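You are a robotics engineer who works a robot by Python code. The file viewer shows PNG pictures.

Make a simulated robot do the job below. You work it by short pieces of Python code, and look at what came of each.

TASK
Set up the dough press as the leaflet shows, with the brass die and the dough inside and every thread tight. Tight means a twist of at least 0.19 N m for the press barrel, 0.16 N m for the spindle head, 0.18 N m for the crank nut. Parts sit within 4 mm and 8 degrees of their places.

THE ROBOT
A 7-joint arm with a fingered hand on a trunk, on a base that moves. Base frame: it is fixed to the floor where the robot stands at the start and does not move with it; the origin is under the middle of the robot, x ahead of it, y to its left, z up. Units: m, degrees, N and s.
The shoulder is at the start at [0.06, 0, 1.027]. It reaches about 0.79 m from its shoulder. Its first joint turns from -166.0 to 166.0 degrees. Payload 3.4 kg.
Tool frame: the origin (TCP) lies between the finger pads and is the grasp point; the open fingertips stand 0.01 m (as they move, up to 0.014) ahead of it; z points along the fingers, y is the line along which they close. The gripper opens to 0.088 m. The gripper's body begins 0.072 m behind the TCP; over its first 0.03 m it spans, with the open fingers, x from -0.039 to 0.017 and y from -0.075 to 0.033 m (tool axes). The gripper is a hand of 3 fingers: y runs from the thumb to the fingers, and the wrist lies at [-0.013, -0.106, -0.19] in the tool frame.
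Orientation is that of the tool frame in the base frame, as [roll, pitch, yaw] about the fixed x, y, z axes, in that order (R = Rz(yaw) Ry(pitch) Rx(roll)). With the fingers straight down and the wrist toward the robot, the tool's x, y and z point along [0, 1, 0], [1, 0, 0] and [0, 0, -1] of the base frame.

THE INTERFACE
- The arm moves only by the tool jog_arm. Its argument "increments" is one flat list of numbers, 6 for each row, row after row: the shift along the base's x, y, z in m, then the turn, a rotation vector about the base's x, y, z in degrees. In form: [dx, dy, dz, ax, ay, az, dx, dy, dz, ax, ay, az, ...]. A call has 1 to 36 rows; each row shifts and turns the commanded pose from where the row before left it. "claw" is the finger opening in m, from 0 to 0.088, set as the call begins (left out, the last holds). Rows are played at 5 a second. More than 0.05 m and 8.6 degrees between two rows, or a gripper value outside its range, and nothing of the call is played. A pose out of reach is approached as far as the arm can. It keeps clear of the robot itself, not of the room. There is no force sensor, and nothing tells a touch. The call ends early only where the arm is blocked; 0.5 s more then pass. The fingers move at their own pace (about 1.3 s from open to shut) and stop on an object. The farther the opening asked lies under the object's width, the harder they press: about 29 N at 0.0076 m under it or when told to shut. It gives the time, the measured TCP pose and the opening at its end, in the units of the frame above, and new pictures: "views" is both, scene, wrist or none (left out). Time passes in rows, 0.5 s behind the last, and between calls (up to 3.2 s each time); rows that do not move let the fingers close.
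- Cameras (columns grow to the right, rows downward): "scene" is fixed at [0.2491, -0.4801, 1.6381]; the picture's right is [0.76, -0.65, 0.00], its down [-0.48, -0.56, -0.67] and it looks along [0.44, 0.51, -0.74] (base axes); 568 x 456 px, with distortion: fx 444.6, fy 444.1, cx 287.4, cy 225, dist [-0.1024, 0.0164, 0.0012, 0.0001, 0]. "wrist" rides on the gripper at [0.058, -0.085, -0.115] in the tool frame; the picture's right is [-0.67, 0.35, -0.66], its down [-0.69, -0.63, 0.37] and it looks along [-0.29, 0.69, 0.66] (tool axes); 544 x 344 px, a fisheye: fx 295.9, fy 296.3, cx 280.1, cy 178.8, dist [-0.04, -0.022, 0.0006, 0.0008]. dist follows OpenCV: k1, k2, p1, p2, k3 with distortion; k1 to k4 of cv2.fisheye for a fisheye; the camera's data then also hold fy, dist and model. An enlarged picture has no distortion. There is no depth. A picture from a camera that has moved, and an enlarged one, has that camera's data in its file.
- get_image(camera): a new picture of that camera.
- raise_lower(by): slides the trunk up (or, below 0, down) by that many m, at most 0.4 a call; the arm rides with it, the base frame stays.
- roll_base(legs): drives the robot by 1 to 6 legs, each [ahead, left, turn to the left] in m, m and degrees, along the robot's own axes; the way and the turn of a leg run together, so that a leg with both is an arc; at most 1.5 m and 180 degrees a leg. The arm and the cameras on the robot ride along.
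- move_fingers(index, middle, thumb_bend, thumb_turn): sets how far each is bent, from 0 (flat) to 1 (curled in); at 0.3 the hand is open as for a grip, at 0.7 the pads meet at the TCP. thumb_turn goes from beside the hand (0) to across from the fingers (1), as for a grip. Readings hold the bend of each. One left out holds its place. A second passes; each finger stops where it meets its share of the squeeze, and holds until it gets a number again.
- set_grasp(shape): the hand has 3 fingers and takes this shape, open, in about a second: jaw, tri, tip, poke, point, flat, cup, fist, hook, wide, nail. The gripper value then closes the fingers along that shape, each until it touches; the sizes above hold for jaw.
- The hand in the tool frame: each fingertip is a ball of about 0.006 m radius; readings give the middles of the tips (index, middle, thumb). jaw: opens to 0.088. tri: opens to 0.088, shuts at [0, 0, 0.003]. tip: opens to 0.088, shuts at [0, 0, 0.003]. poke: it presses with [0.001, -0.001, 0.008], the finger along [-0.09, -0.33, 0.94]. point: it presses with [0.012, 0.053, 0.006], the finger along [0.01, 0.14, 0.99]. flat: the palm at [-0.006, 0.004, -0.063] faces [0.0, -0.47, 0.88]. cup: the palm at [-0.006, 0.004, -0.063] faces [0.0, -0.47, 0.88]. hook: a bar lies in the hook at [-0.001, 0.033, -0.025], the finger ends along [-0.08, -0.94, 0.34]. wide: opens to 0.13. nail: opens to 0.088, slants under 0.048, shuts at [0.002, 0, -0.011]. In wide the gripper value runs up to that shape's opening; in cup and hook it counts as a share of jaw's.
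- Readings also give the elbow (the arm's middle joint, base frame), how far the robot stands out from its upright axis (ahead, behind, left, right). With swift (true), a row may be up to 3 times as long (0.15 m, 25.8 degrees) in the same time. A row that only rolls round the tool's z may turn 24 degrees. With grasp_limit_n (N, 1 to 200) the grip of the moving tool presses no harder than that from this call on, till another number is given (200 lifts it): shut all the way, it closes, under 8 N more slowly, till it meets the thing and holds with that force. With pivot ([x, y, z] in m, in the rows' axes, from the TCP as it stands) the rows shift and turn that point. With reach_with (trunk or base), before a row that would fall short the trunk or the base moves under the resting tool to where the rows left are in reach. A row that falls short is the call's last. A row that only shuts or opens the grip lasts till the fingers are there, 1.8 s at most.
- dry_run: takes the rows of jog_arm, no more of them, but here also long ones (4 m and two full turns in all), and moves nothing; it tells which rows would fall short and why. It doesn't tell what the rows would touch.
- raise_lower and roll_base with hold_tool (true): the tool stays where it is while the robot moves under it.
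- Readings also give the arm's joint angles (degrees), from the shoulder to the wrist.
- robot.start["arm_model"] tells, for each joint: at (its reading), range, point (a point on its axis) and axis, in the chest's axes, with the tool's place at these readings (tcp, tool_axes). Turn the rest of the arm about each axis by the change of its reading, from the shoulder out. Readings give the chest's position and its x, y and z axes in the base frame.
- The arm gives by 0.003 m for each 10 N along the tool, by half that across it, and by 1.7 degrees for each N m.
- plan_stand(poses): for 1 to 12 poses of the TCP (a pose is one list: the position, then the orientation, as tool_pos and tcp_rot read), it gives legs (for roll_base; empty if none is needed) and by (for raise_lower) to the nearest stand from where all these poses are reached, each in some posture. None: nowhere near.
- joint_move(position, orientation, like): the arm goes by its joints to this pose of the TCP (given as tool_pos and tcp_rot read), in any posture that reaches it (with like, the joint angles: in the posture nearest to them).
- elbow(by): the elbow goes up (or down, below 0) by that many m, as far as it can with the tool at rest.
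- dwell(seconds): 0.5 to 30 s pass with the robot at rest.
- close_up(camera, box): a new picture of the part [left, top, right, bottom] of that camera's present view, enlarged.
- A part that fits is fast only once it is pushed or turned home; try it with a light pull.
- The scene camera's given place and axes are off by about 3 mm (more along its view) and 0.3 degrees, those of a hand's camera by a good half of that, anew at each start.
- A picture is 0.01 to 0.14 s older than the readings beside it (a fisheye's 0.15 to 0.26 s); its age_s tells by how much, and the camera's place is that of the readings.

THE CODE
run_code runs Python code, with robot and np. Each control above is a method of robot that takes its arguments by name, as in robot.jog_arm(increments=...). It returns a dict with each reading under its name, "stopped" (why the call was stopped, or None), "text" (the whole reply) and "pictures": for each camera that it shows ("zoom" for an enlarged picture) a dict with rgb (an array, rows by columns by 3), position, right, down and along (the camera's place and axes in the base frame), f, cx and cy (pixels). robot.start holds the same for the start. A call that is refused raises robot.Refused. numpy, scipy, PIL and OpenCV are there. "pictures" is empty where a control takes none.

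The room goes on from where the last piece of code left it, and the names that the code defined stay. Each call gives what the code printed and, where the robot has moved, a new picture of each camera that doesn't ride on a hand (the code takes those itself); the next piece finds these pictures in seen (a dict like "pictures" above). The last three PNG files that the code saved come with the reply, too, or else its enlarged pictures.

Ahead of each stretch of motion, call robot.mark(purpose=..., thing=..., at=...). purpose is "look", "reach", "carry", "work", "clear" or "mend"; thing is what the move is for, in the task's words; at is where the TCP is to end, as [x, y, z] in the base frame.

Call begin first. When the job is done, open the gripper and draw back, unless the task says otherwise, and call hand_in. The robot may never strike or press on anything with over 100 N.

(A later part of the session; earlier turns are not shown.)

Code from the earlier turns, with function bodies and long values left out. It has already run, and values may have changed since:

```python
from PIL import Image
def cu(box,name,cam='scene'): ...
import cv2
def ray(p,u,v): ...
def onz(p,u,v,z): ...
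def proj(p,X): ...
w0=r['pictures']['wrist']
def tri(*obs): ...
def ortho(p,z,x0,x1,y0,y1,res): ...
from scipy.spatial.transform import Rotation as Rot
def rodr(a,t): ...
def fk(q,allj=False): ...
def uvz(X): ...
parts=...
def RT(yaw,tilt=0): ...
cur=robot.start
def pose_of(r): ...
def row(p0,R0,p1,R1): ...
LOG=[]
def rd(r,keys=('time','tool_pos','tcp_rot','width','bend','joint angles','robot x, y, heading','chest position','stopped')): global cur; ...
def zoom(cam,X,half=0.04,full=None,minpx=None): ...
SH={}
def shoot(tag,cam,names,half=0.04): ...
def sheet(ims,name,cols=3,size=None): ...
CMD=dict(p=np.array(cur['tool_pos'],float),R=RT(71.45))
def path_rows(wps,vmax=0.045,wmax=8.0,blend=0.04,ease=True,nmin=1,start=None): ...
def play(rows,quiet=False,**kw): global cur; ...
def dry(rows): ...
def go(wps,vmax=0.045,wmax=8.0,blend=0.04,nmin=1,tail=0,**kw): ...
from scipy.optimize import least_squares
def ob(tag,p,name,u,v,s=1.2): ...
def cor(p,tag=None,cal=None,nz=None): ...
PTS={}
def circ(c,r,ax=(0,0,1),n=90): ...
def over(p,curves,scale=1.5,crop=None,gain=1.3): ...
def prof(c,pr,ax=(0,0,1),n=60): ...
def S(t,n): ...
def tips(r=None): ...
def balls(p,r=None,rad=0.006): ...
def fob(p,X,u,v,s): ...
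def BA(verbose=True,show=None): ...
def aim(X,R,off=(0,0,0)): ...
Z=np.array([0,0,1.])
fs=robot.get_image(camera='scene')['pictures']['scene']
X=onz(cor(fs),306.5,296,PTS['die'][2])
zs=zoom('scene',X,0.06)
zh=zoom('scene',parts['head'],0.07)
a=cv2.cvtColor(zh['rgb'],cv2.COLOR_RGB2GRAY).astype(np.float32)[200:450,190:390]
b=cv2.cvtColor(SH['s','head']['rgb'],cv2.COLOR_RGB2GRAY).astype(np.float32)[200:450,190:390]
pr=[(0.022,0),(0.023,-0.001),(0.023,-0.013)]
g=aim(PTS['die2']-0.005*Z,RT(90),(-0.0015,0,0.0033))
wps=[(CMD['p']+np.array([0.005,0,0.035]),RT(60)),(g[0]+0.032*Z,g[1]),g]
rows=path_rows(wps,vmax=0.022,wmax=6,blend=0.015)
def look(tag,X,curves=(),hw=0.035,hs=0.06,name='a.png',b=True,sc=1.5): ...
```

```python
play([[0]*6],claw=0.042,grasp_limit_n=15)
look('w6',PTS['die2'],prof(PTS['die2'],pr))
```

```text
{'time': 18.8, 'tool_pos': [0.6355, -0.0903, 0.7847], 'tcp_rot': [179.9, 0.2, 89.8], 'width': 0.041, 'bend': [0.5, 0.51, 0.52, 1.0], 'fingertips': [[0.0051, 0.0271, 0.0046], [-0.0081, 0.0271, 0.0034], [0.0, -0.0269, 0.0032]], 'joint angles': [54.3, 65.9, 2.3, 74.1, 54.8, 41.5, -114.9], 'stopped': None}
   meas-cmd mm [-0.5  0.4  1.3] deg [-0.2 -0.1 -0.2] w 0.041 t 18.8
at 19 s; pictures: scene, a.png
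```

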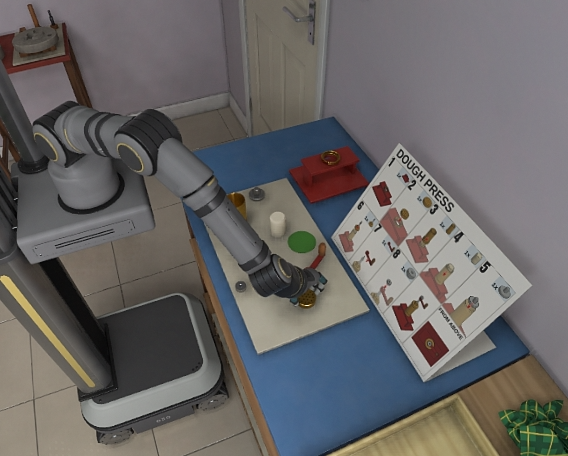

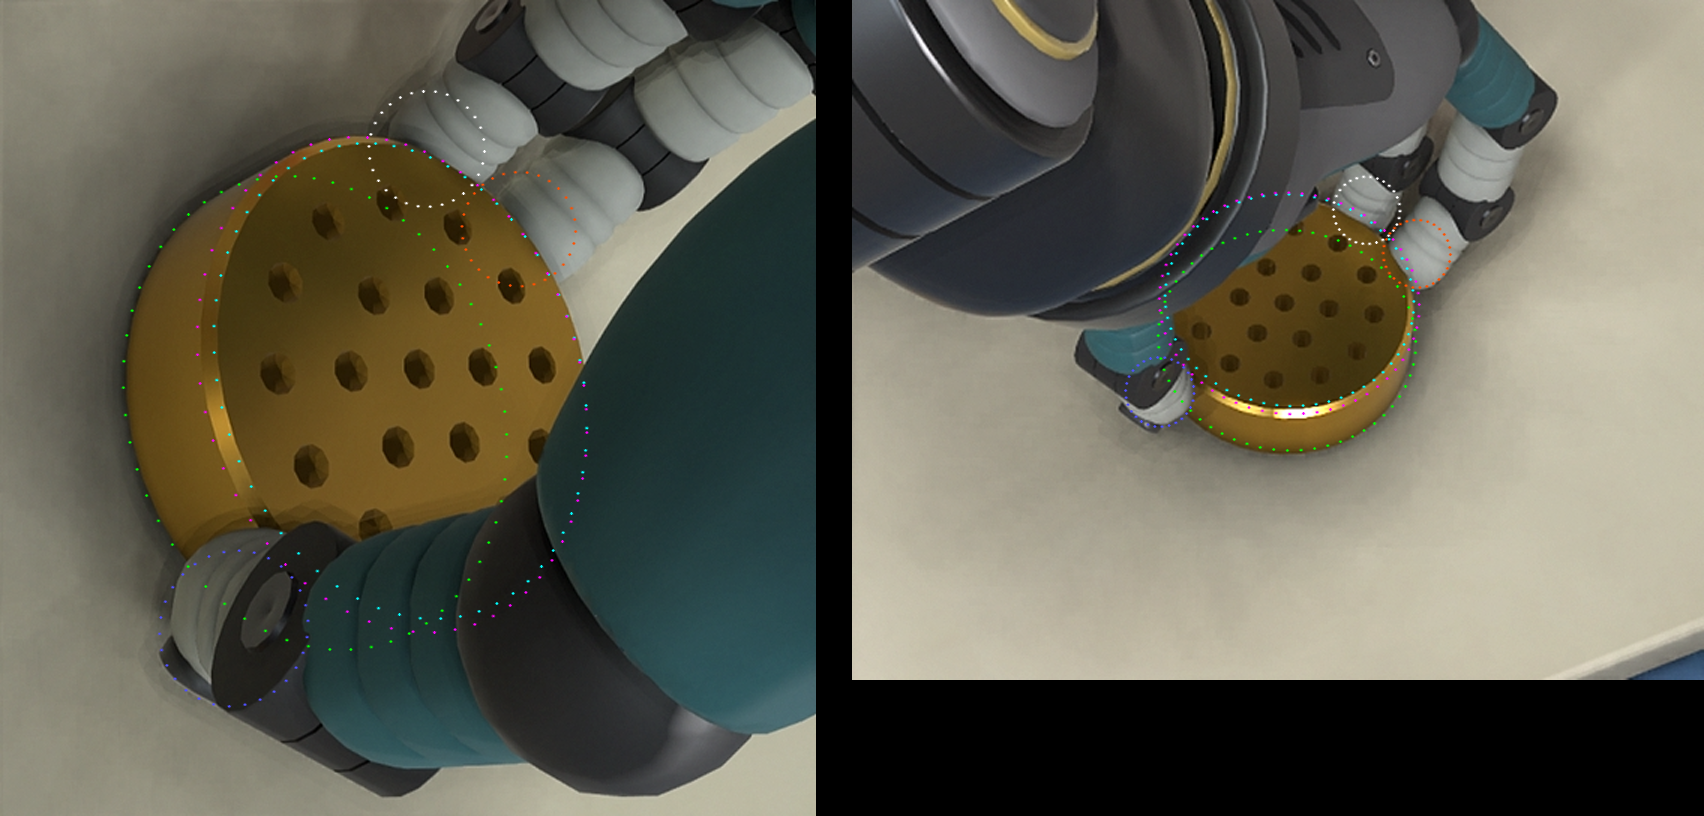

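```python
robot.mark(purpose='carry',thing='brass die',at=[0.9707,0.1773,0.853])
p6,R6=pose_of(cur)
go([(CMD['p']+0.03*Z,CMD['R'])],vmax=0.015)
p,R=pose_of(cur)
look('w7',PTS['die2']+p-p6,prof(PTS['die2']+p-p6,pr))
```

```text
{'time': 20.1, 'tool_pos': [0.6364, -0.0913, 0.8148], 'tcp_rot': [179.9, 0.2, 89.8], 'width': 0.0416, 'bend': [0.51, 0.51, 0.52, 1.0], 'fingertips': [[0.0051, 0.0271, 0.0046], [-0.0081, 0.0271, 0.0034], [0.0004, -0.0277, 0.0023]], 'joint angles': [53.9, 60.9, 1.7, 77.0, 53.7, 42.9, -112.6], 'stopped': None}
   meas-cmd mm [ 0.4 -0.6  1.4] deg [-0.2 -0.1 -0.2] w 0.0416 t 20.1
at 20 s; pictures: scene, a.png
```

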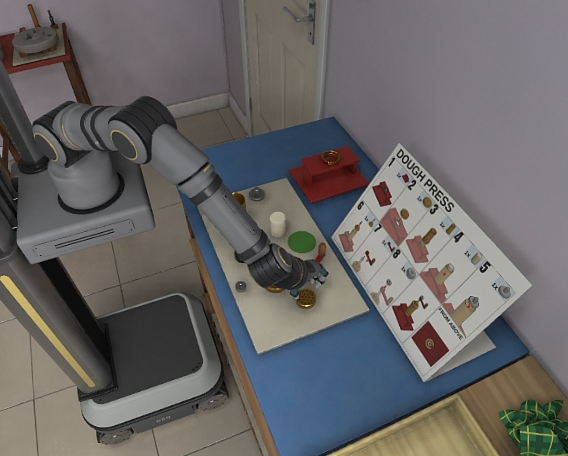

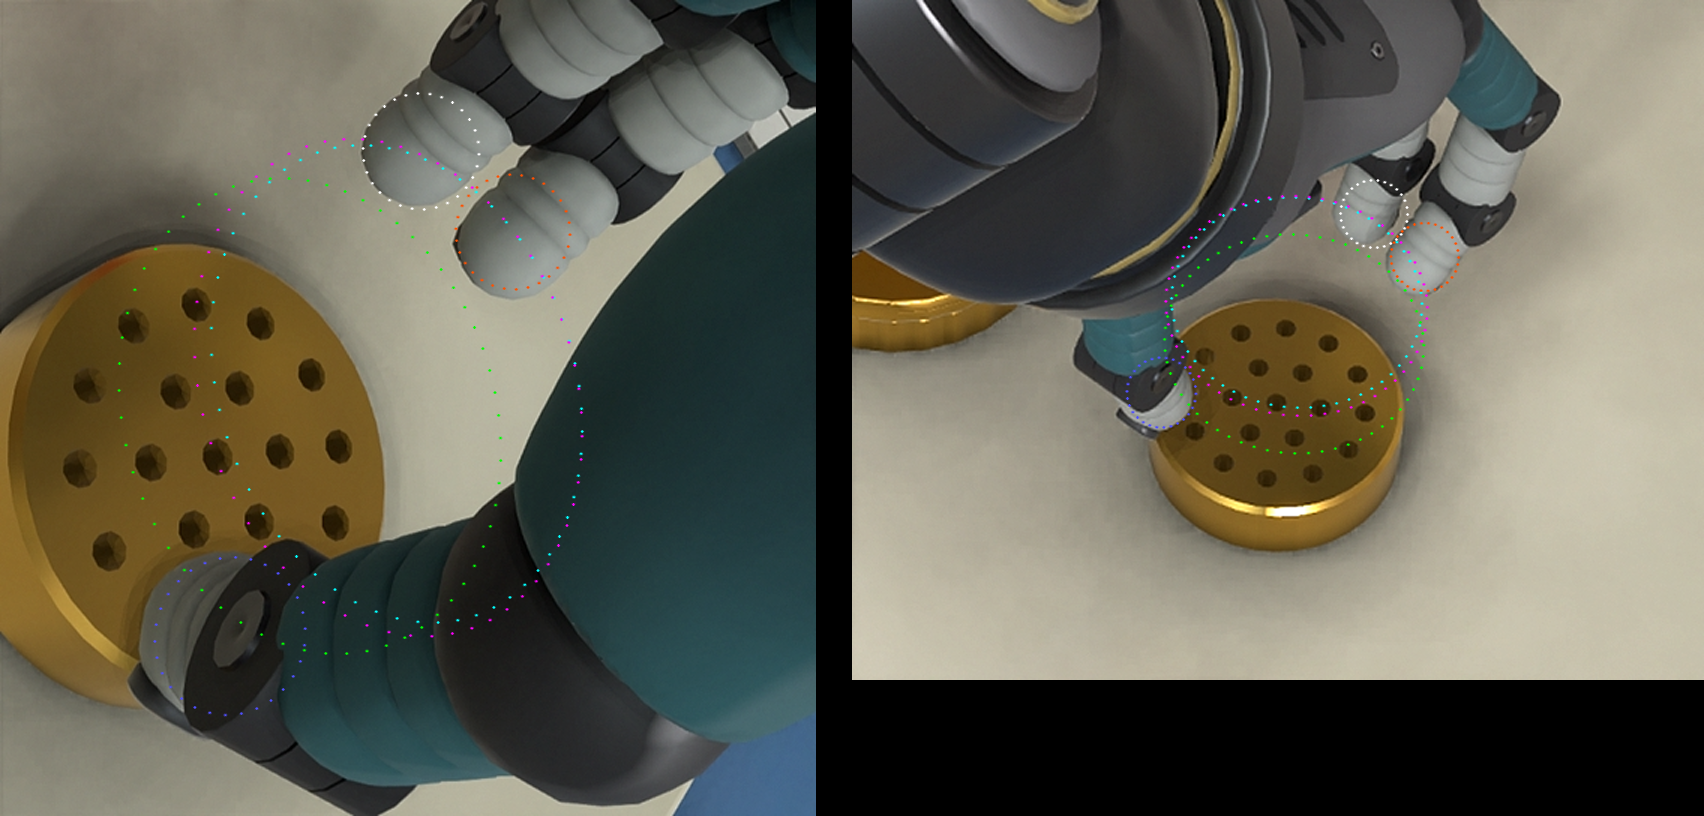

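```python
def rewarp(p,q):
    """picture p drawn with q's intrinsics (same camera axes)"""
    s=q['f']/p['f'];M=np.array([[s,0,q['cx']-s*p['cx']],[0,s,q['cy']-s*p['cy']]])
    return cv2.warpAffine(p['rgb'],M,q['rgb'].shape[1::-1],flags=cv2.INTER_CUBIC)
q=SH['w6','w'];A=rewarp(SH['w5','w'],q);B=q['rgb'];C=rewarp(SH['w7','w'],q)
g=lambda a:cv2.cvtColor(a,cv2.COLOR_RGB2GRAY)
mix=lambda a,b:np.clip(np.dstack([g(a),g(b),g(b)])*1.6,0,255).astype(np.uint8)
sheet([cv2.resize(mix(A,B),None,fx=1.6,fy=1.6),cv2.resize(mix(B,C),None,fx=1.6,fy=1.6)],'a.png',2)
def totool(X,r): p,R=pose_of(r);return (np.array(X)-p)@R
for t,(u,v) in dict(w5=(416,367),w6=(419,369),w7=(217,456)).items():
    X=onz(cor(SH[t,'w']),u/1.5,v/1.5,0.7855);print(t,X.round(4),totool(X,SH[t,'r']).round(4))
for t,(u,v) in dict(w5=(1288-852,298),w6=(1284-852,302),w7=(1276-852,403)).items():
    X=onz(cor(SH[t,'s']),u/1.5,v/1.5,0.7855);print(t,X.round(4))
```

```text
w5 [ 0.6374 -0.0928  0.7855] [-0.0025  0.0021 -0.001 ]
w6 [ 0.6373 -0.0931  0.7855] [-0.0028  0.0018 -0.0008]
w7 [ 0.6359 -0.0937  0.7855] [-0.0023 -0.0005  0.0293]
w5 [ 0.6369 -0.0925  0.7855]
w6 [ 0.6358 -0.0927  0.7855]
w7 [ 0.6347 -0.0933  0.7855]
at 20 s; pictures: a.png
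```

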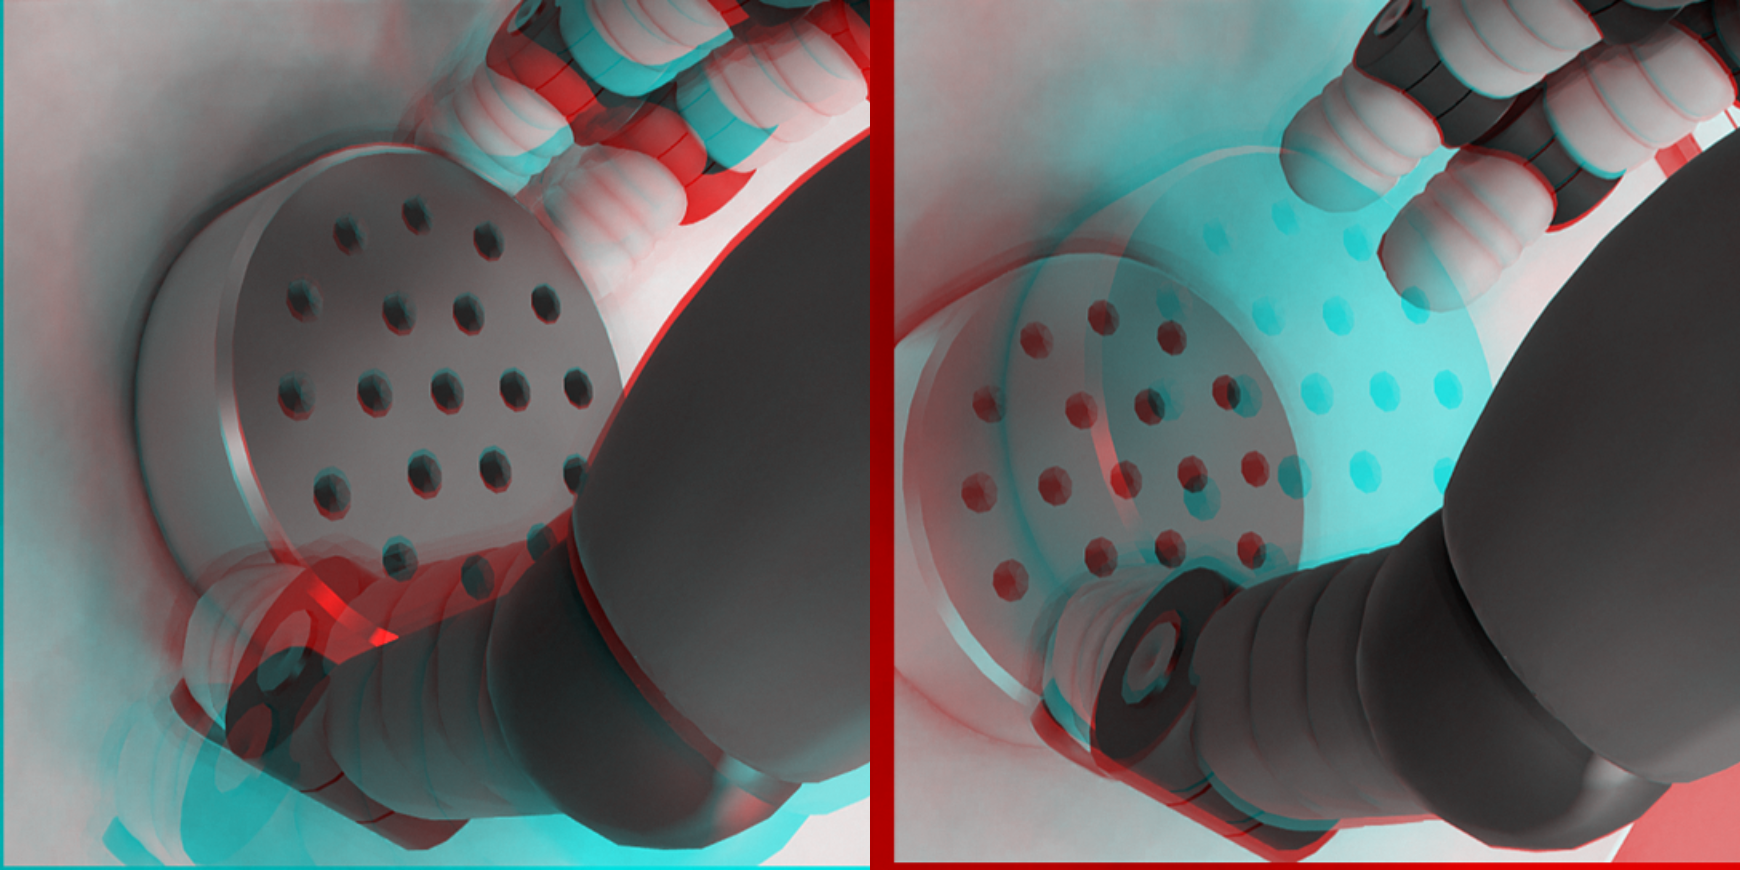

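```python
DIE=np.array([0.6348,-0.0933,0.7855]);BIAS=np.array([0.0002,-0.0001,0.0012])
g=aim(DIE-0.0052*Z,RT(90),(-0.0012,0,0.0035))
robot.mark(purpose='mend',thing='brass die',at=[float(x) for x in g[0]])
go([g],vmax=0.01,claw=0.056)
play([[0]*6],claw=0.035,grasp_limit_n=15)
look('w8',DIE,prof(DIE,pr))
```

```text
{'time': 21.5, 'tool_pos': [0.6349, -0.0909, 0.7833], 'tcp_rot': [179.9, 0.2, 89.8], 'width': 0.0566, 'bend': [0.45, 0.45, 0.45, 0.99], 'fingertips': [[0.0051, 0.0342, 0.0033], [-0.009, 0.0328, 0.0026], [0.0001, -0.0346, 0.003]], 'joint angles': [54.7, 66.1, 2.7, 74.0, 54.3, 41.4, -114.8], 'stopped': None}
   meas-cmd mm [0.3 1.1 0.7] deg [-0.2 -0.1 -0.2] w 0.0566 t 21.5
{'time': 23.0, 'tool_pos': [0.6348, -0.0908, 0.7828], 'tcp_rot': [179.9, 0.2, 89.8], 'width': 0.0382, 'bend': [0.53, 0.52, 0.55, 1.0], 'fingertips': [[0.0047, 0.0249, 0.0029], [-0.0104, 0.0261, 0.0035], [0.0001, -0.0271, 0.0025]], 'joint angles': [54.7, 66.1, 2.7, 74.0, 54.3, 41.4, -114.9], 'stopped': None}
   meas-cmd mm [0.2 1.2 0.2] deg [-0.2 -0.1 -0.2] w 0.0382 t 23.0
at 23 s; pictures: scene, a.png
```

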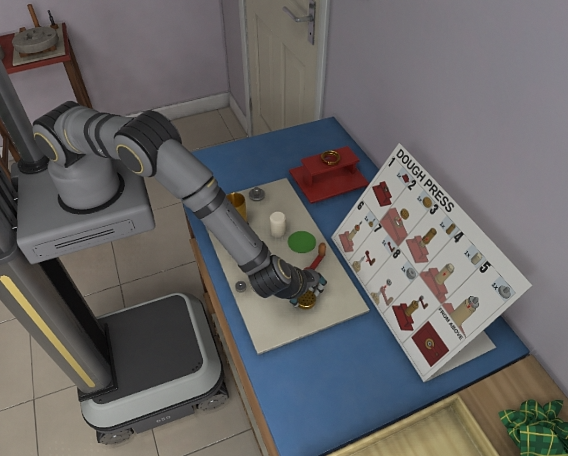

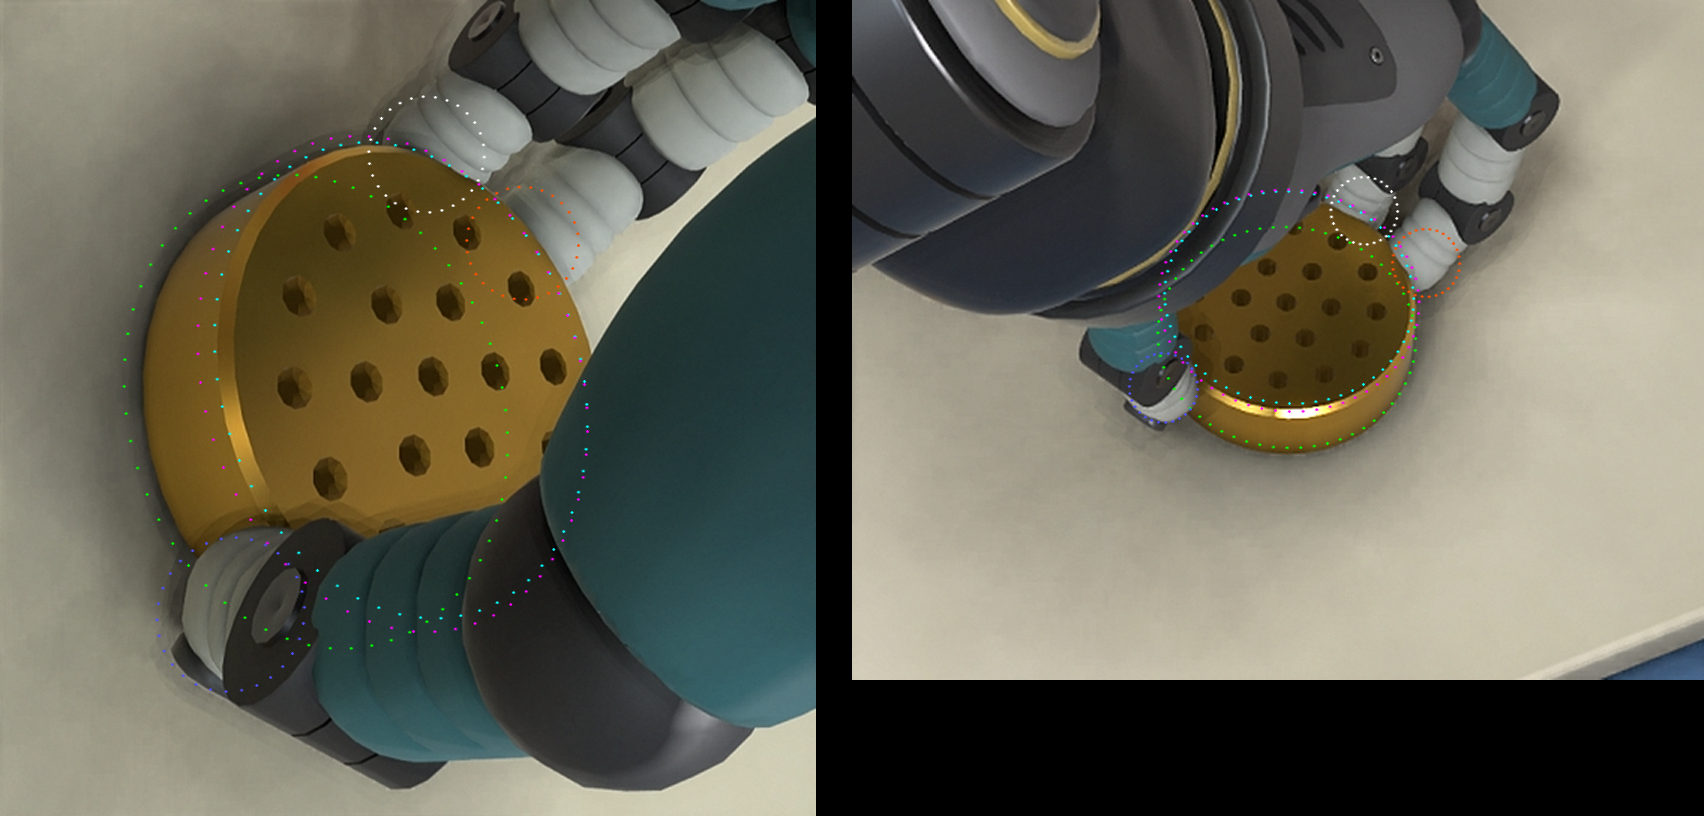

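```python
robot.mark(purpose='carry',thing='brass die',at=[0.9707,0.1773,0.853])
p6,R6=pose_of(cur)
go([(CMD['p']+0.025*Z,CMD['R'])],vmax=0.012)
p,R=pose_of(cur)
look('w9',DIE+p-p6,prof(DIE+p-p6,pr))
```

```text
{'time': 24.4, 'tool_pos': [0.6356, -0.0931, 0.8087], 'tcp_rot': [179.9, 0.2, 89.8], 'width': 0.0373, 'bend': [0.53, 0.52, 0.54, 1.0], 'fingertips': [[0.0047, 0.0249, 0.0037], [-0.0104, 0.0261, 0.0035], [0.0, -0.0267, 0.0036]], 'joint angles': [54.3, 62.1, 2.1, 76.0, 53.3, 42.7, -112.7], 'stopped': None}
   meas-cmd mm [ 1.  -1.1  1.1] deg [-0.2 -0.1 -0.2] w 0.0373 t 24.4
at 24 s; pictures: scene, a.png
```

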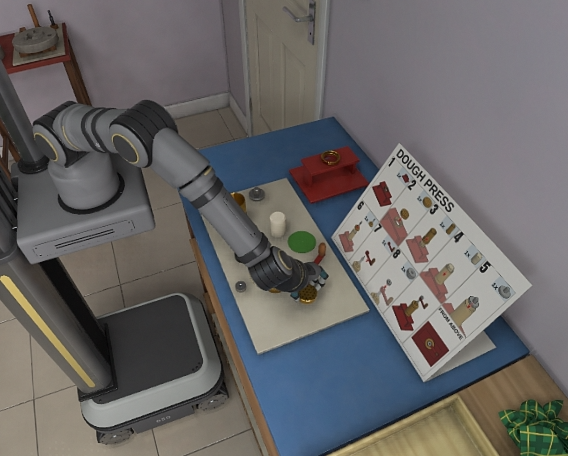

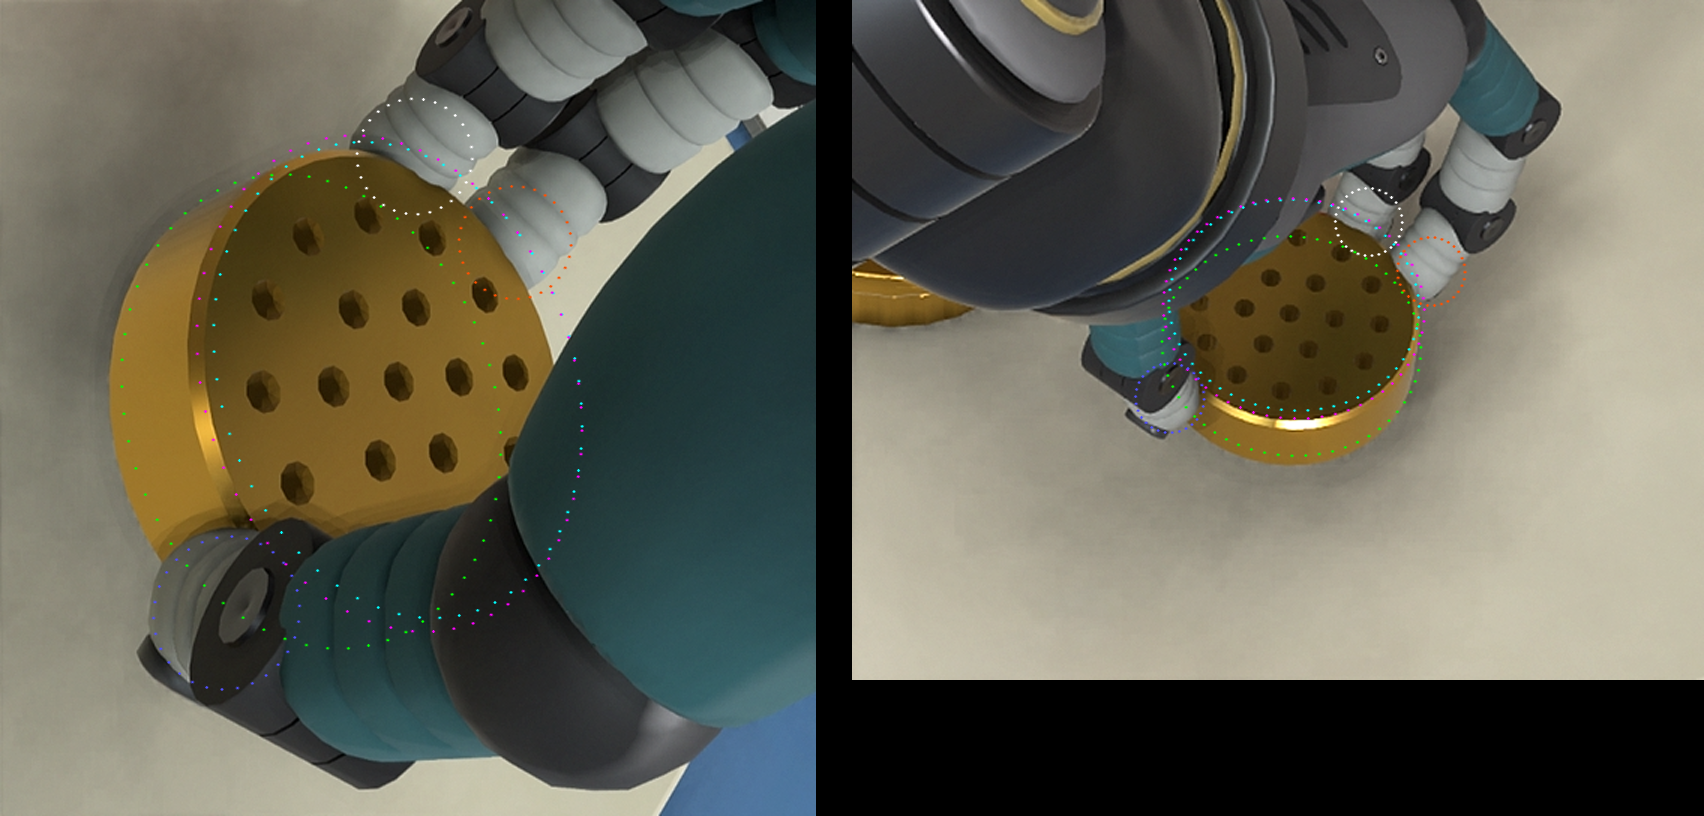

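```python
def inhand_cam(p,r):
    """camera data of a wrist picture expressed in the tool frame"""
    q=cor(p);P,R=pose_of(r);o=dict(q);o.update(position=(q['position']-P)@R,right=q['right']@R,down=q['down']@R,along=q['along']@R);return o
def holes(p,pts,rad=11):
    g_=cv2.cvtColor(p['rgb'],cv2.COLOR_RGB2GRAY).astype(float);out=[]
    for u,v in pts:
        for it in range(3):
            x0,y0=int(round(u)),int(round(v));R_=rad+7
            w=g_[y0-R_:y0+R_+1,x0-R_:x0+R_+1];yy,xx=np.mgrid[-R_:R_+1,-R_:R_+1];rr=np.hypot(xx,yy)
            bg=np.median(w[(rr>R_-2)&(rr<=R_)]);m=((w<bg*0.85)&(rr<R_-1)).astype(np.uint8)
            pp=np.argwhere(m);hull=cv2.convexHull(pp[:,::-1].astype(np.int32).copy());M=cv2.moments(hull)
            u,v=x0-R_+M['m10']/M['m00'],y0-R_+M['m01']/M['m00']
        out.append((u,v))
    return np.array(out)
h8=np.array([(433,376),(366,382),(495,371),(386,304),(451,301),(414,455),(479,447),(294,387),(299,296),(339,232),(330,479),(520,288),(553,366),(467,232)])/1.5
h9=np.array([(398,381),(333,386),(459,377),(354,309),(416,307),(380,460),(443,453),(263,391),(267,300),(308,236),(297,483),(484,294),(515,372),(432,238)])/1.5
h8=holes(SH['w8','w'],h8);h9=holes(SH['w9','w'],h9)
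c8=cor(SH['w8','w']);M8=np.array([onz(c8,u,v,0.7855) for u,v in h8]);print(np.linalg.norm(M8-M8[0],axis=1).round(4),totool(M8[0],SH['w8','r']).round(4))
DM=(M8-M8[0])@pose_of(SH['w8','r'])[1]
def diepose(p,r,h):
    c=inhand_cam(p,r)
    s=least_squares(lambda x:(proj(c,x[:3]+DM@Rot.from_rotvec(x[3:]).as_matrix().T)-h).ravel(),[-0.003,0,-0.002,0,0,0],x_scale=[1e-3]*3+[.02]*3,loss='soft_l1')
    print('die top in tool',s.x[:3].round(4),'rot',np.degrees(s.x[3:]).round(2),'rms',s.fun.std().round(2));return s.x
diepose(SH['w8','w'],SH['w8','r'],h8);x9=diepose(SH['w9','w'],SH['w9','r'],h9)
```

```text
[0.     0.0081 0.008  0.0084 0.008  0.008  0.008  0.0162 0.0164 0.0161
 0.0161 0.016  0.016  0.016 ] [-0.0044  0.0006 -0.0027]
die top in tool [-0.0044  0.0006 -0.0027] rot [0. 0. 0.] rms 0.0
die top in tool [-0.0028 -0.0009 -0.0008] rot [0.45 2.43 0.09] rms 0.69
at 24 s; pictures: none, as the robot has not moved
```

```python
r=robot.get_image(camera='wrist');print(r['text'])
for t in ('w5','w6','w7','w8','w9'):
    for k in ('full','w'):
        p=SH[t,k];P,R=pose_of(SH[t,'r']);print(t,k,((p['position']-P)@R).round(4),(p['along']@R).round(4),(p['right']@R).round(4),p['f'],p['cx'],p['cy'])
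q=SH['w8','w'];C=rewarp(SH['w9','w'],q)
sheet([cv2.resize(mix(q['rgb'],C),None,fx=1.6,fy=1.6)],'a.png',2) if False else None
gr=lambda a:cv2.cvtColor(a,cv2.COLOR_RGB2GRAY)
mix=lambda a,b:np.clip(np.dstack([gr(a),gr(b),gr(b)])*1.6,0,255).astype(np.uint8)
sheet([cv2.resize(mix(q['rgb'],C),None,fx=1.6,fy=1.6)],'a.png',2)
```

```text
taken
w5 full [ 0.0577 -0.0844 -0.1168] [-0.2822  0.6933  0.663 ] [-0.6716  0.3507 -0.6526] 295.9 280.1 178.8
w5 w [ 0.0577 -0.0844 -0.1168] [-0.2822  0.6933  0.663 ] [-0.6716  0.3507 -0.6526] 1106.0 312.8 39.5
w6 full [ 0.0578 -0.0843 -0.1168] [-0.2823  0.693   0.6632] [-0.6716  0.3509 -0.6526] 295.9 280.1 178.8
w6 w [ 0.0578 -0.0843 -0.1168] [-0.2823  0.693   0.6632] [-0.6716  0.3509 -0.6526] 1105.0 314.8 37.4
w7 full [ 0.0586 -0.0849 -0.1151] [-0.283   0.6935  0.6625] [-0.6707  0.3507 -0.6537] 295.9 280.1 178.8
w7 w [ 0.0586 -0.0849 -0.1151] [-0.283   0.6935  0.6625] [-0.6707  0.3507 -0.6537] 1106.0 299.9 41.8
w8 full [ 0.0567 -0.0838 -0.1167] [-0.2821  0.6935  0.6629] [-0.6702  0.3521 -0.6535] 295.9 280.1 178.8
w8 w [ 0.0567 -0.0838 -0.1167] [-0.2821  0.6935  0.6629] [-0.6702  0.3521 -0.6535] 1083.4 316.5 36.9
w9 full [ 0.0585 -0.0848 -0.1152] [-0.2828  0.6931  0.6631] [-0.6712  0.3509 -0.6529] 295.9 280.1 178.8
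w9 w [ 0.0585 -0.0848 -0.1152] [-0.2828  0.6931  0.6631] [-0.6712  0.3509 -0.6529] 1085.5 295.3 37.2
at 24 s; pictures: a.png
```

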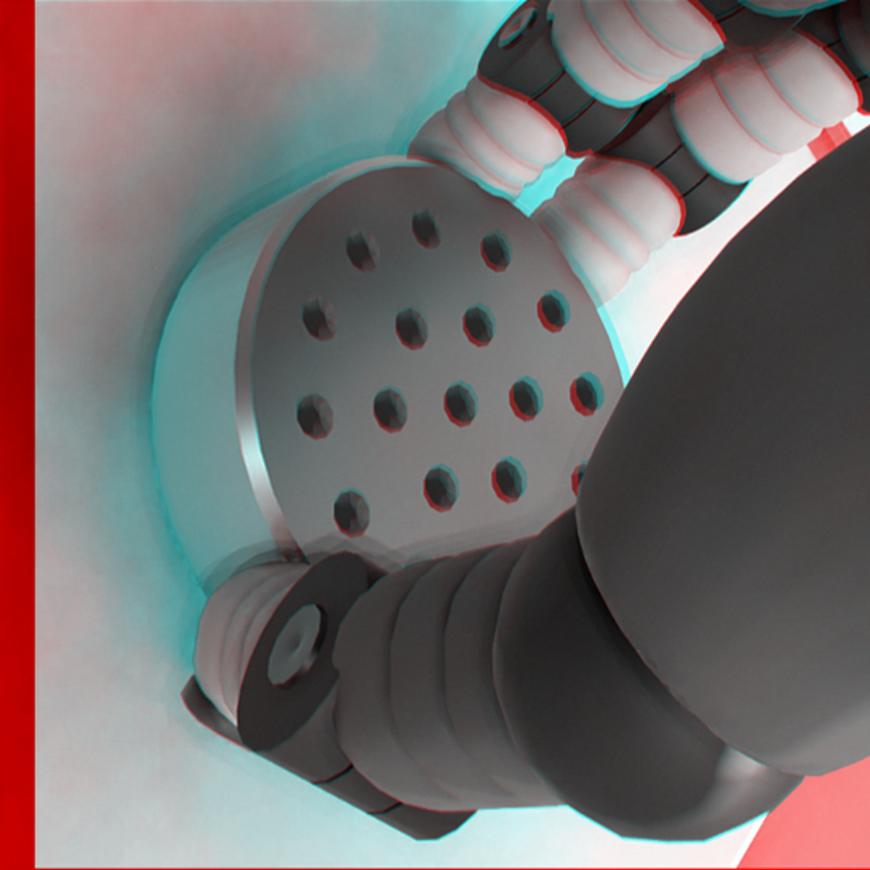

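```python
MS=[]
def addmount(p,r):
    P,R=pose_of(r);MS.append(((p['position']-P)@R,R.T@np.array([p['right'],p['down'],p['along']]).T))
addmount(w0,robot.start)
for t,i in (('w1',0),('w2',2),('w3',3),('w4',5)): addmount(SH[t,'full'],LOG[i])
for t in ('w5','w7','w8','w9'): addmount(SH[t,'full'],SH[t,'r'])
def mount():
    pos=np.clip(np.mean([m[0] for m in MS],0),np.array([0.058,-0.085,-0.115])-.0005,np.array([0.058,-0.085,-0.115])+.0005)
    return pos,Rot.from_matrix(np.array([m[1] for m in MS])).mean().as_matrix()
print(np.array([m[0] for m in MS]).round(4),mount())
def camat(p,P=np.zeros(3),R=np.eye(3)):
    """wrist picture p with its camera put on the tool pose (P,R); default: the tool frame"""
    mp,mR=mount();Rc=R@mR;q=dict(p);q.update(position=P+R@mp,right=Rc[:,0],down=Rc[:,1],along=Rc[:,2]);return cor(q)
def look(tag,X,curves=(),hw=0.035,hs=0.06,name='a.png',b=True,sc=1.5):
    full=robot.get_image(camera='wrist')['pictures']['wrist'];SH[tag,'full']=full;addmount(full,cur)
    za=zoom('wrist',X,hw,full);zs=zoom('scene',X,hs);SH[tag,'w']=za;SH[tag,'s']=zs;SH[tag,'r']=dict(cur);SH[tag,'cmd']=(CMD['p'].copy(),CMD['R'].copy())
    mp,mR=mount();Rc=np.array([full['right'],full['down'],full['along']]).T@mR.T
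    print('   cam-cmd mm',((full['position']-CMD['R']@mp-CMD['p'])*1000).round(1),Rot.from_matrix(Rc@CMD['R'].T).as_rotvec(degrees=True).round(2))
    sheet([over(cor(z),list(curves)+(balls(cor(z)) if b else []),sc) for z in (za,zs)],name,2)
OFF=np.array([-0.0032,-0.0004,-0.0011]);BIAS=np.array([0.0006,0,0.0014])
g=aim(PTS['ring']+0.026*Z,RT(80),OFF)
wps=[(np.array([0.655,-0.08,0.88]),RT(88)),(np.array([0.77,0.08,0.925]),RT(84)),(g[0]+0.04*Z,g[1]),g]
rows=path_rows(wps,vmax=0.035,blend=0.035);dry(rows)
robot.mark(purpose='carry',thing='brass die',at=[float(x) for x in g[0]-0.016*Z])
play(rows)
RP=[(0.0268,0),(0.0237,0),(0.0268,-0.009)]
look('w10',PTS['ring']+0.008*Z,prof(PTS['ring'],RP)+prof(PTS['ring']+0.026*Z,pr),hw=0.045,b=False)
```

```text
[[ 0.0588 -0.0848 -0.1152]
 [ 0.0592 -0.0862 -0.115 ]
 [ 0.0607 -0.0858 -0.1164]
 [ 0.0586 -0.0854 -0.1153]
 [ 0.0582 -0.0862 -0.1172]
 [ 0.0577 -0.0844 -0.1168]
 [ 0.0586 -0.0849 -0.1151]
 [ 0.0567 -0.0838 -0.1167]
 [ 0.0585 -0.0848 -0.1152]] (array([ 0.0585    , -0.08514337, -0.1155    ]), array([[-0.66980288, -0.68588237, -0.28448106],
       [ 0.34936141, -0.6291593 ,  0.69433795],
       [-0.65521806,  0.36568285,  0.66103354]]))
18 every row is in reach
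{'time': 28.7, 'tool_pos': [0.9731, 0.1803, 0.8662], 'tcp_rot': [180.0, 0.0, 80.3], 'width': 0.0379, 'bend': [0.53, 0.52, 0.53, 1.0], 'fingertips': [[0.0044, 0.0238, 0.0029], [-0.0089, 0.0256, 0.003], [0.0, -0.0267, 0.0036]], 'joint angles': [-8.2, 61.5, -13.8, 65.8, 43.2, 20.7, -39.5], 'stopped': None}
   meas-cmd mm [ 2.1 -0.  -0.6] deg [-0.  -0.   0.3] w 0.0379 t 28.7
   cam-cmd mm [-0.2  0.9  0.8] [ 0.06 -0.07  0.06]
at 29 s; pictures: scene, a.png
```

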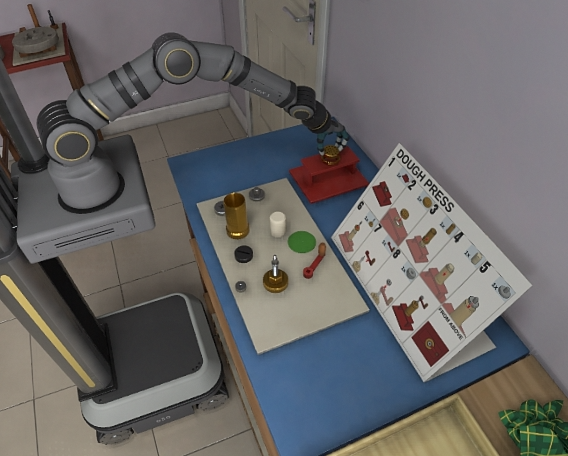

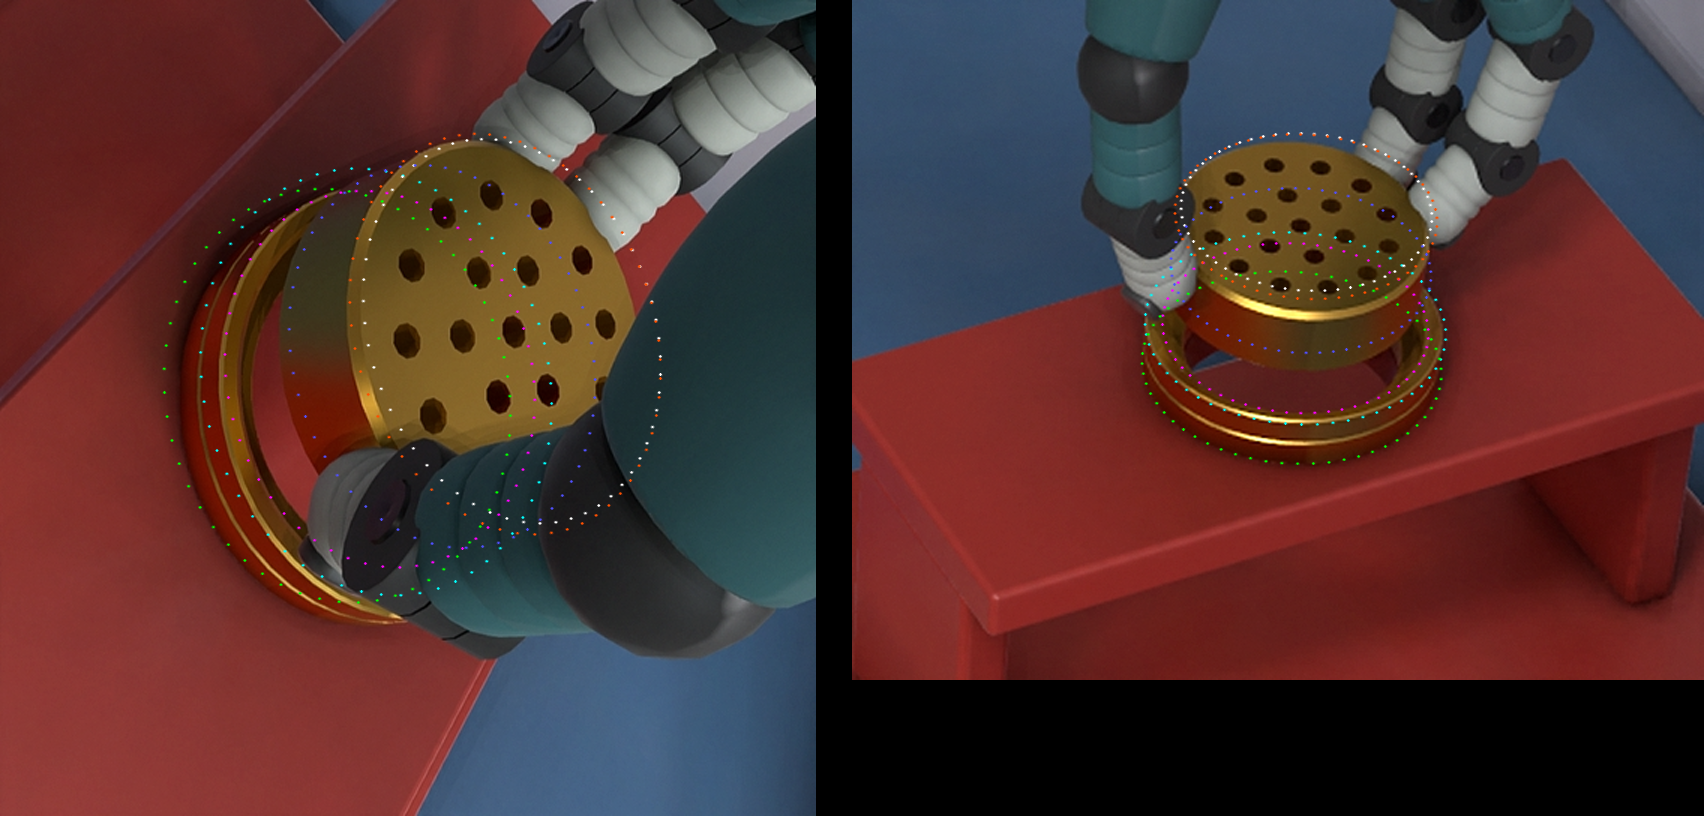

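```python
h10=np.array([(513,332),(461,336),(561,327),(479,272),(528,271),(499,396),(548,390),(406,340),(411,265),(443,212),(433,416),(582,260),(605,324),(541,213)])/1.5
h10=holes(SH['w10','w'],h10,9)
s10=np.array([(1300,226),(1287,195),(1313,256),(1331,205),(1344,236),(1256,215),(1270,245),(1273,165),(1320,167),(1361,185),(1235,179),(1367,273),(1327,286),(1388,246)],float);s10[:,0]-=852;s10/=1.5
s10=holes(SH['w10','s'],s10,5)
def diepose(cams,hs,x0):
    s=least_squares(lambda x:np.concatenate([(proj(c,x[:3]+DM@Rot.from_rotvec(x[3:]).as_matrix().T)-h).ravel() for c,h in zip(cams,hs)]),x0,x_scale=[1e-3]*3+[.02]*3,loss='soft_l1')
    print('die top',s.x[:3].round(4),'rot',np.degrees(s.x[3:]).round(2),'rms',s.fun.std().round(2));return s.x
x0=[-0.003,0,-0.002,0,0,0]
for t,h in (('w8',h8),('w9',h9),('w10',h10)): x=diepose([camat(SH[t,'w'])],[h],x0)
Pm=CMD['p']+np.array([0.0008,0.0004,0.0002]);Rm=CMD['R']
def to_frame(c,P,R): o=dict(c);o.update(position=(c['position']-P)@R,right=c['right']@R,down=c['down']@R,along=c['along']@R);return o
cs_=to_frame(cor(SH['w10','s']),Pm,Rm)
diepose([cs_],[s10],x0);x=diepose([camat(SH['w10','w']),cs_],[h10,s10],x0)
full=SH['w10','full']
zz=[zoom('wrist',PTS['ring']+np.array(d),0.03,full) for d in ([-0.015,0.018,-0.003],)]
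zz.append(zoom('wrist',PTS['ring']-0.009*Z,0.10,full))
SH['w10','ring']=zz[0];SH['w10','plate']=zz[1]
sheet([over(cor(z),[]) for z in zz],'a.png',2)
Image.fromarray(full['rgb']).resize((1088,688),Image.LANCZOS).save('b.png')
```

```text
die top [-0.003  -0.0009 -0.0017] rot [-0.13 -0.08  0.14] rms 0.0
die top [-0.0031 -0.0012 -0.0014] rot [0.32 2.31 0.13] rms 0.69
die top [-0.0036 -0.0017 -0.0015] rot [-0.01  5.92 -0.26] rms 0.89
die top [-0.0067 -0.0038 -0.0024] rot [ 3.12  2.71 60.27] rms 0.35
die top [-0.0049 -0.0001  0.0008] rot [13.93 -3.75 13.72] rms 16.37
at 29 s; pictures: a.png, b.png
```

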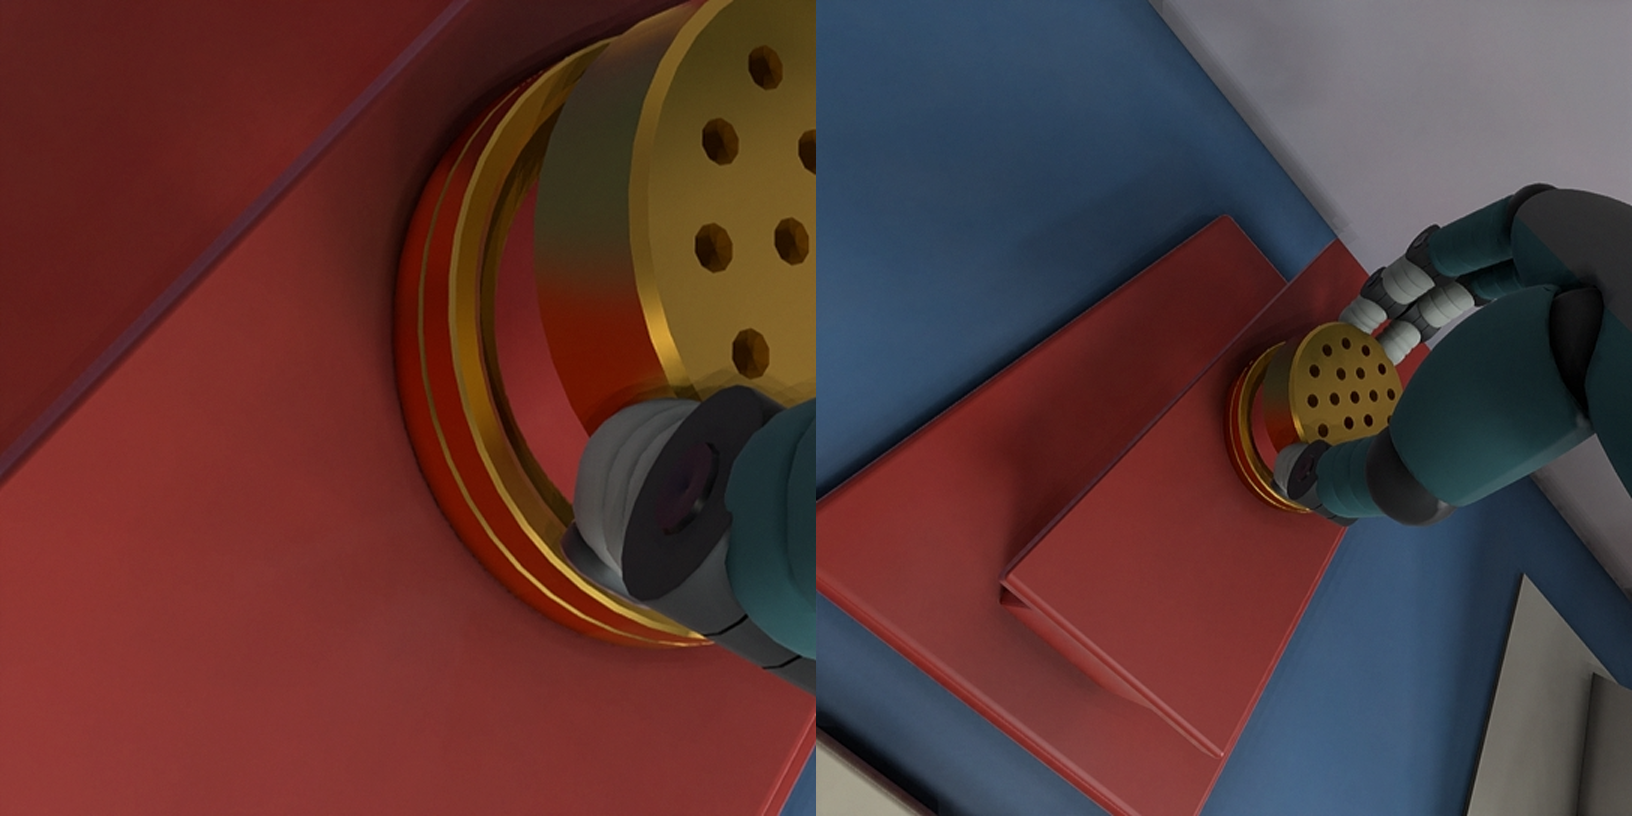

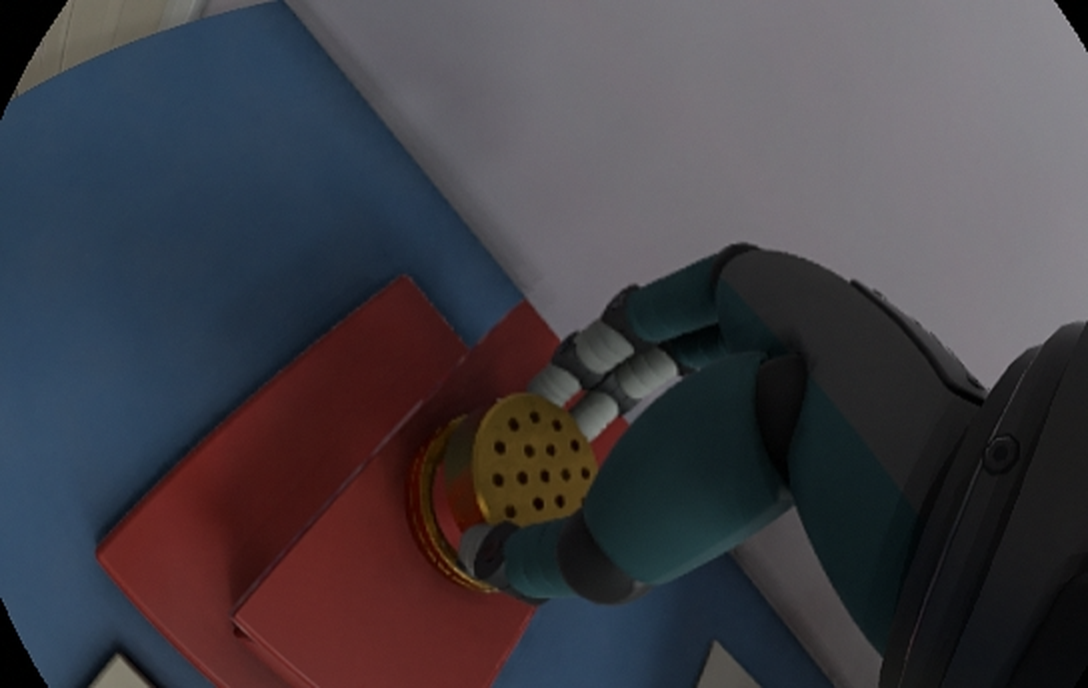

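```python
from scipy.ndimage import map_coordinates,gaussian_filter
def edges(p,c,r,w,feat,sign,angs,ax=(0,0,1),thr=0.0,sm=1.0):
    """strongest step of feat along the outward image normal of a circle; angs in degrees (base frame)"""
    F=gaussian_filter(feat(p['rgb'].astype(float)),sm);out=[];st=[]
    ax=np.array(ax,float);e1=np.cross([0,1,0],ax);e1/=np.linalg.norm(e1);e2=np.cross(ax,e1)
    for a in np.radians(angs):
        f=lambda a,r:proj(p,np.array(c)+r*(np.cos(a)*e1+np.sin(a)*e2))[0]
        q=f(a,r);t=f(a+.01,r)-f(a-.01,r);n=np.array([t[1],-t[0]]);n/=np.linalg.norm(n)
        if n@(f(a,r*1.05)-q)<0:n=-n
        s=np.arange(-w,w+.01,.25);P=q+s[:,None]*n
        if P.min()<2 or P[:,0].max()>F.shape[1]-3 or P[:,1].max()>F.shape[0]-3: continue
        v=map_coordinates(F,[P[:,1],P[:,0]],order=3,prefilter=False);d=np.gradient(v)*4
        d=np.abs(d) if sign==0 else sign*d;i=d.argmax()
        if d[i]>thr and 0<i<len(s)-1: out.append(P[i]);st.append(d[i])
    return np.array(out)
def dots(im,pts,scale=1.5,crop=(0,0),col=(0,255,0)):
    for u,v in (np.array(pts)-crop+.5)*scale-.5: cv2.circle(im,(int(u*8),int(v*8)),12,col,-1,cv2.LINE_AA,3)
    return im
gold=lambda a:100*(a[...,1]-a[...,2]*0.6+3)/(a.sum(2)+15)
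rc=PTS['ring']+np.array([0,-0.0018,-0.0005])
Ew=edges(cor(SH['w10','ring']),rc,0.0266,14,gold,-1,np.arange(70,195,6))
Es=edges(S('s','ring'),PTS['ring']-0.0005*Z,0.0266,3.5,gold,-1,np.arange(0,360,12),sm=.6)
E2=edges(S('w2','ring'),PTS['ring']-0.0005*Z,0.0266,4,gold,-1,np.arange(0,360,12),sm=.6)
sheet([dots(over(cor(SH['w10','ring']),[]),Ew),dots(over(S('s','ring'),[],3,(150,110,420,370)),Es,3,(150,110)),dots(over(S('w2','ring'),[],3,(150,180,420,450)),E2,3,(150,180))],'a.png',2)
xw=diepose([camat(SH['w10','w'])],[h10],x0)
pp=proj(cs_,xw[:3]+DM@Rot.from_rotvec(xw[3:]).as_matrix().T);pp+=s10[0]-pp[0]
ok=pp[:,0]>250;s10b=holes(SH['w10','s'],pp,5)
diepose([cs_],[s10b],xw);print((s10b-pp).round(1).T)
```

```text
die top [-0.0036 -0.0017 -0.0015] rot [-0.01  5.92 -0.26] rms 0.89
die top [-0.0007  0.0009  0.0036] rot [-0.93  3.86  1.28] rms 0.54
[[ 0.   0.2  0.2  1.1  0.1  0.1  0.   0.6  2.1  1.8 -2.   1.  -0.3  0. ]
 [ 0.   0.4 -0.3  1.6  0.4 -0.4 -0.7  0.7  1.   1.   0.1 -0.7 -0.6  0.7]]
at 29 s; pictures: a.png
```

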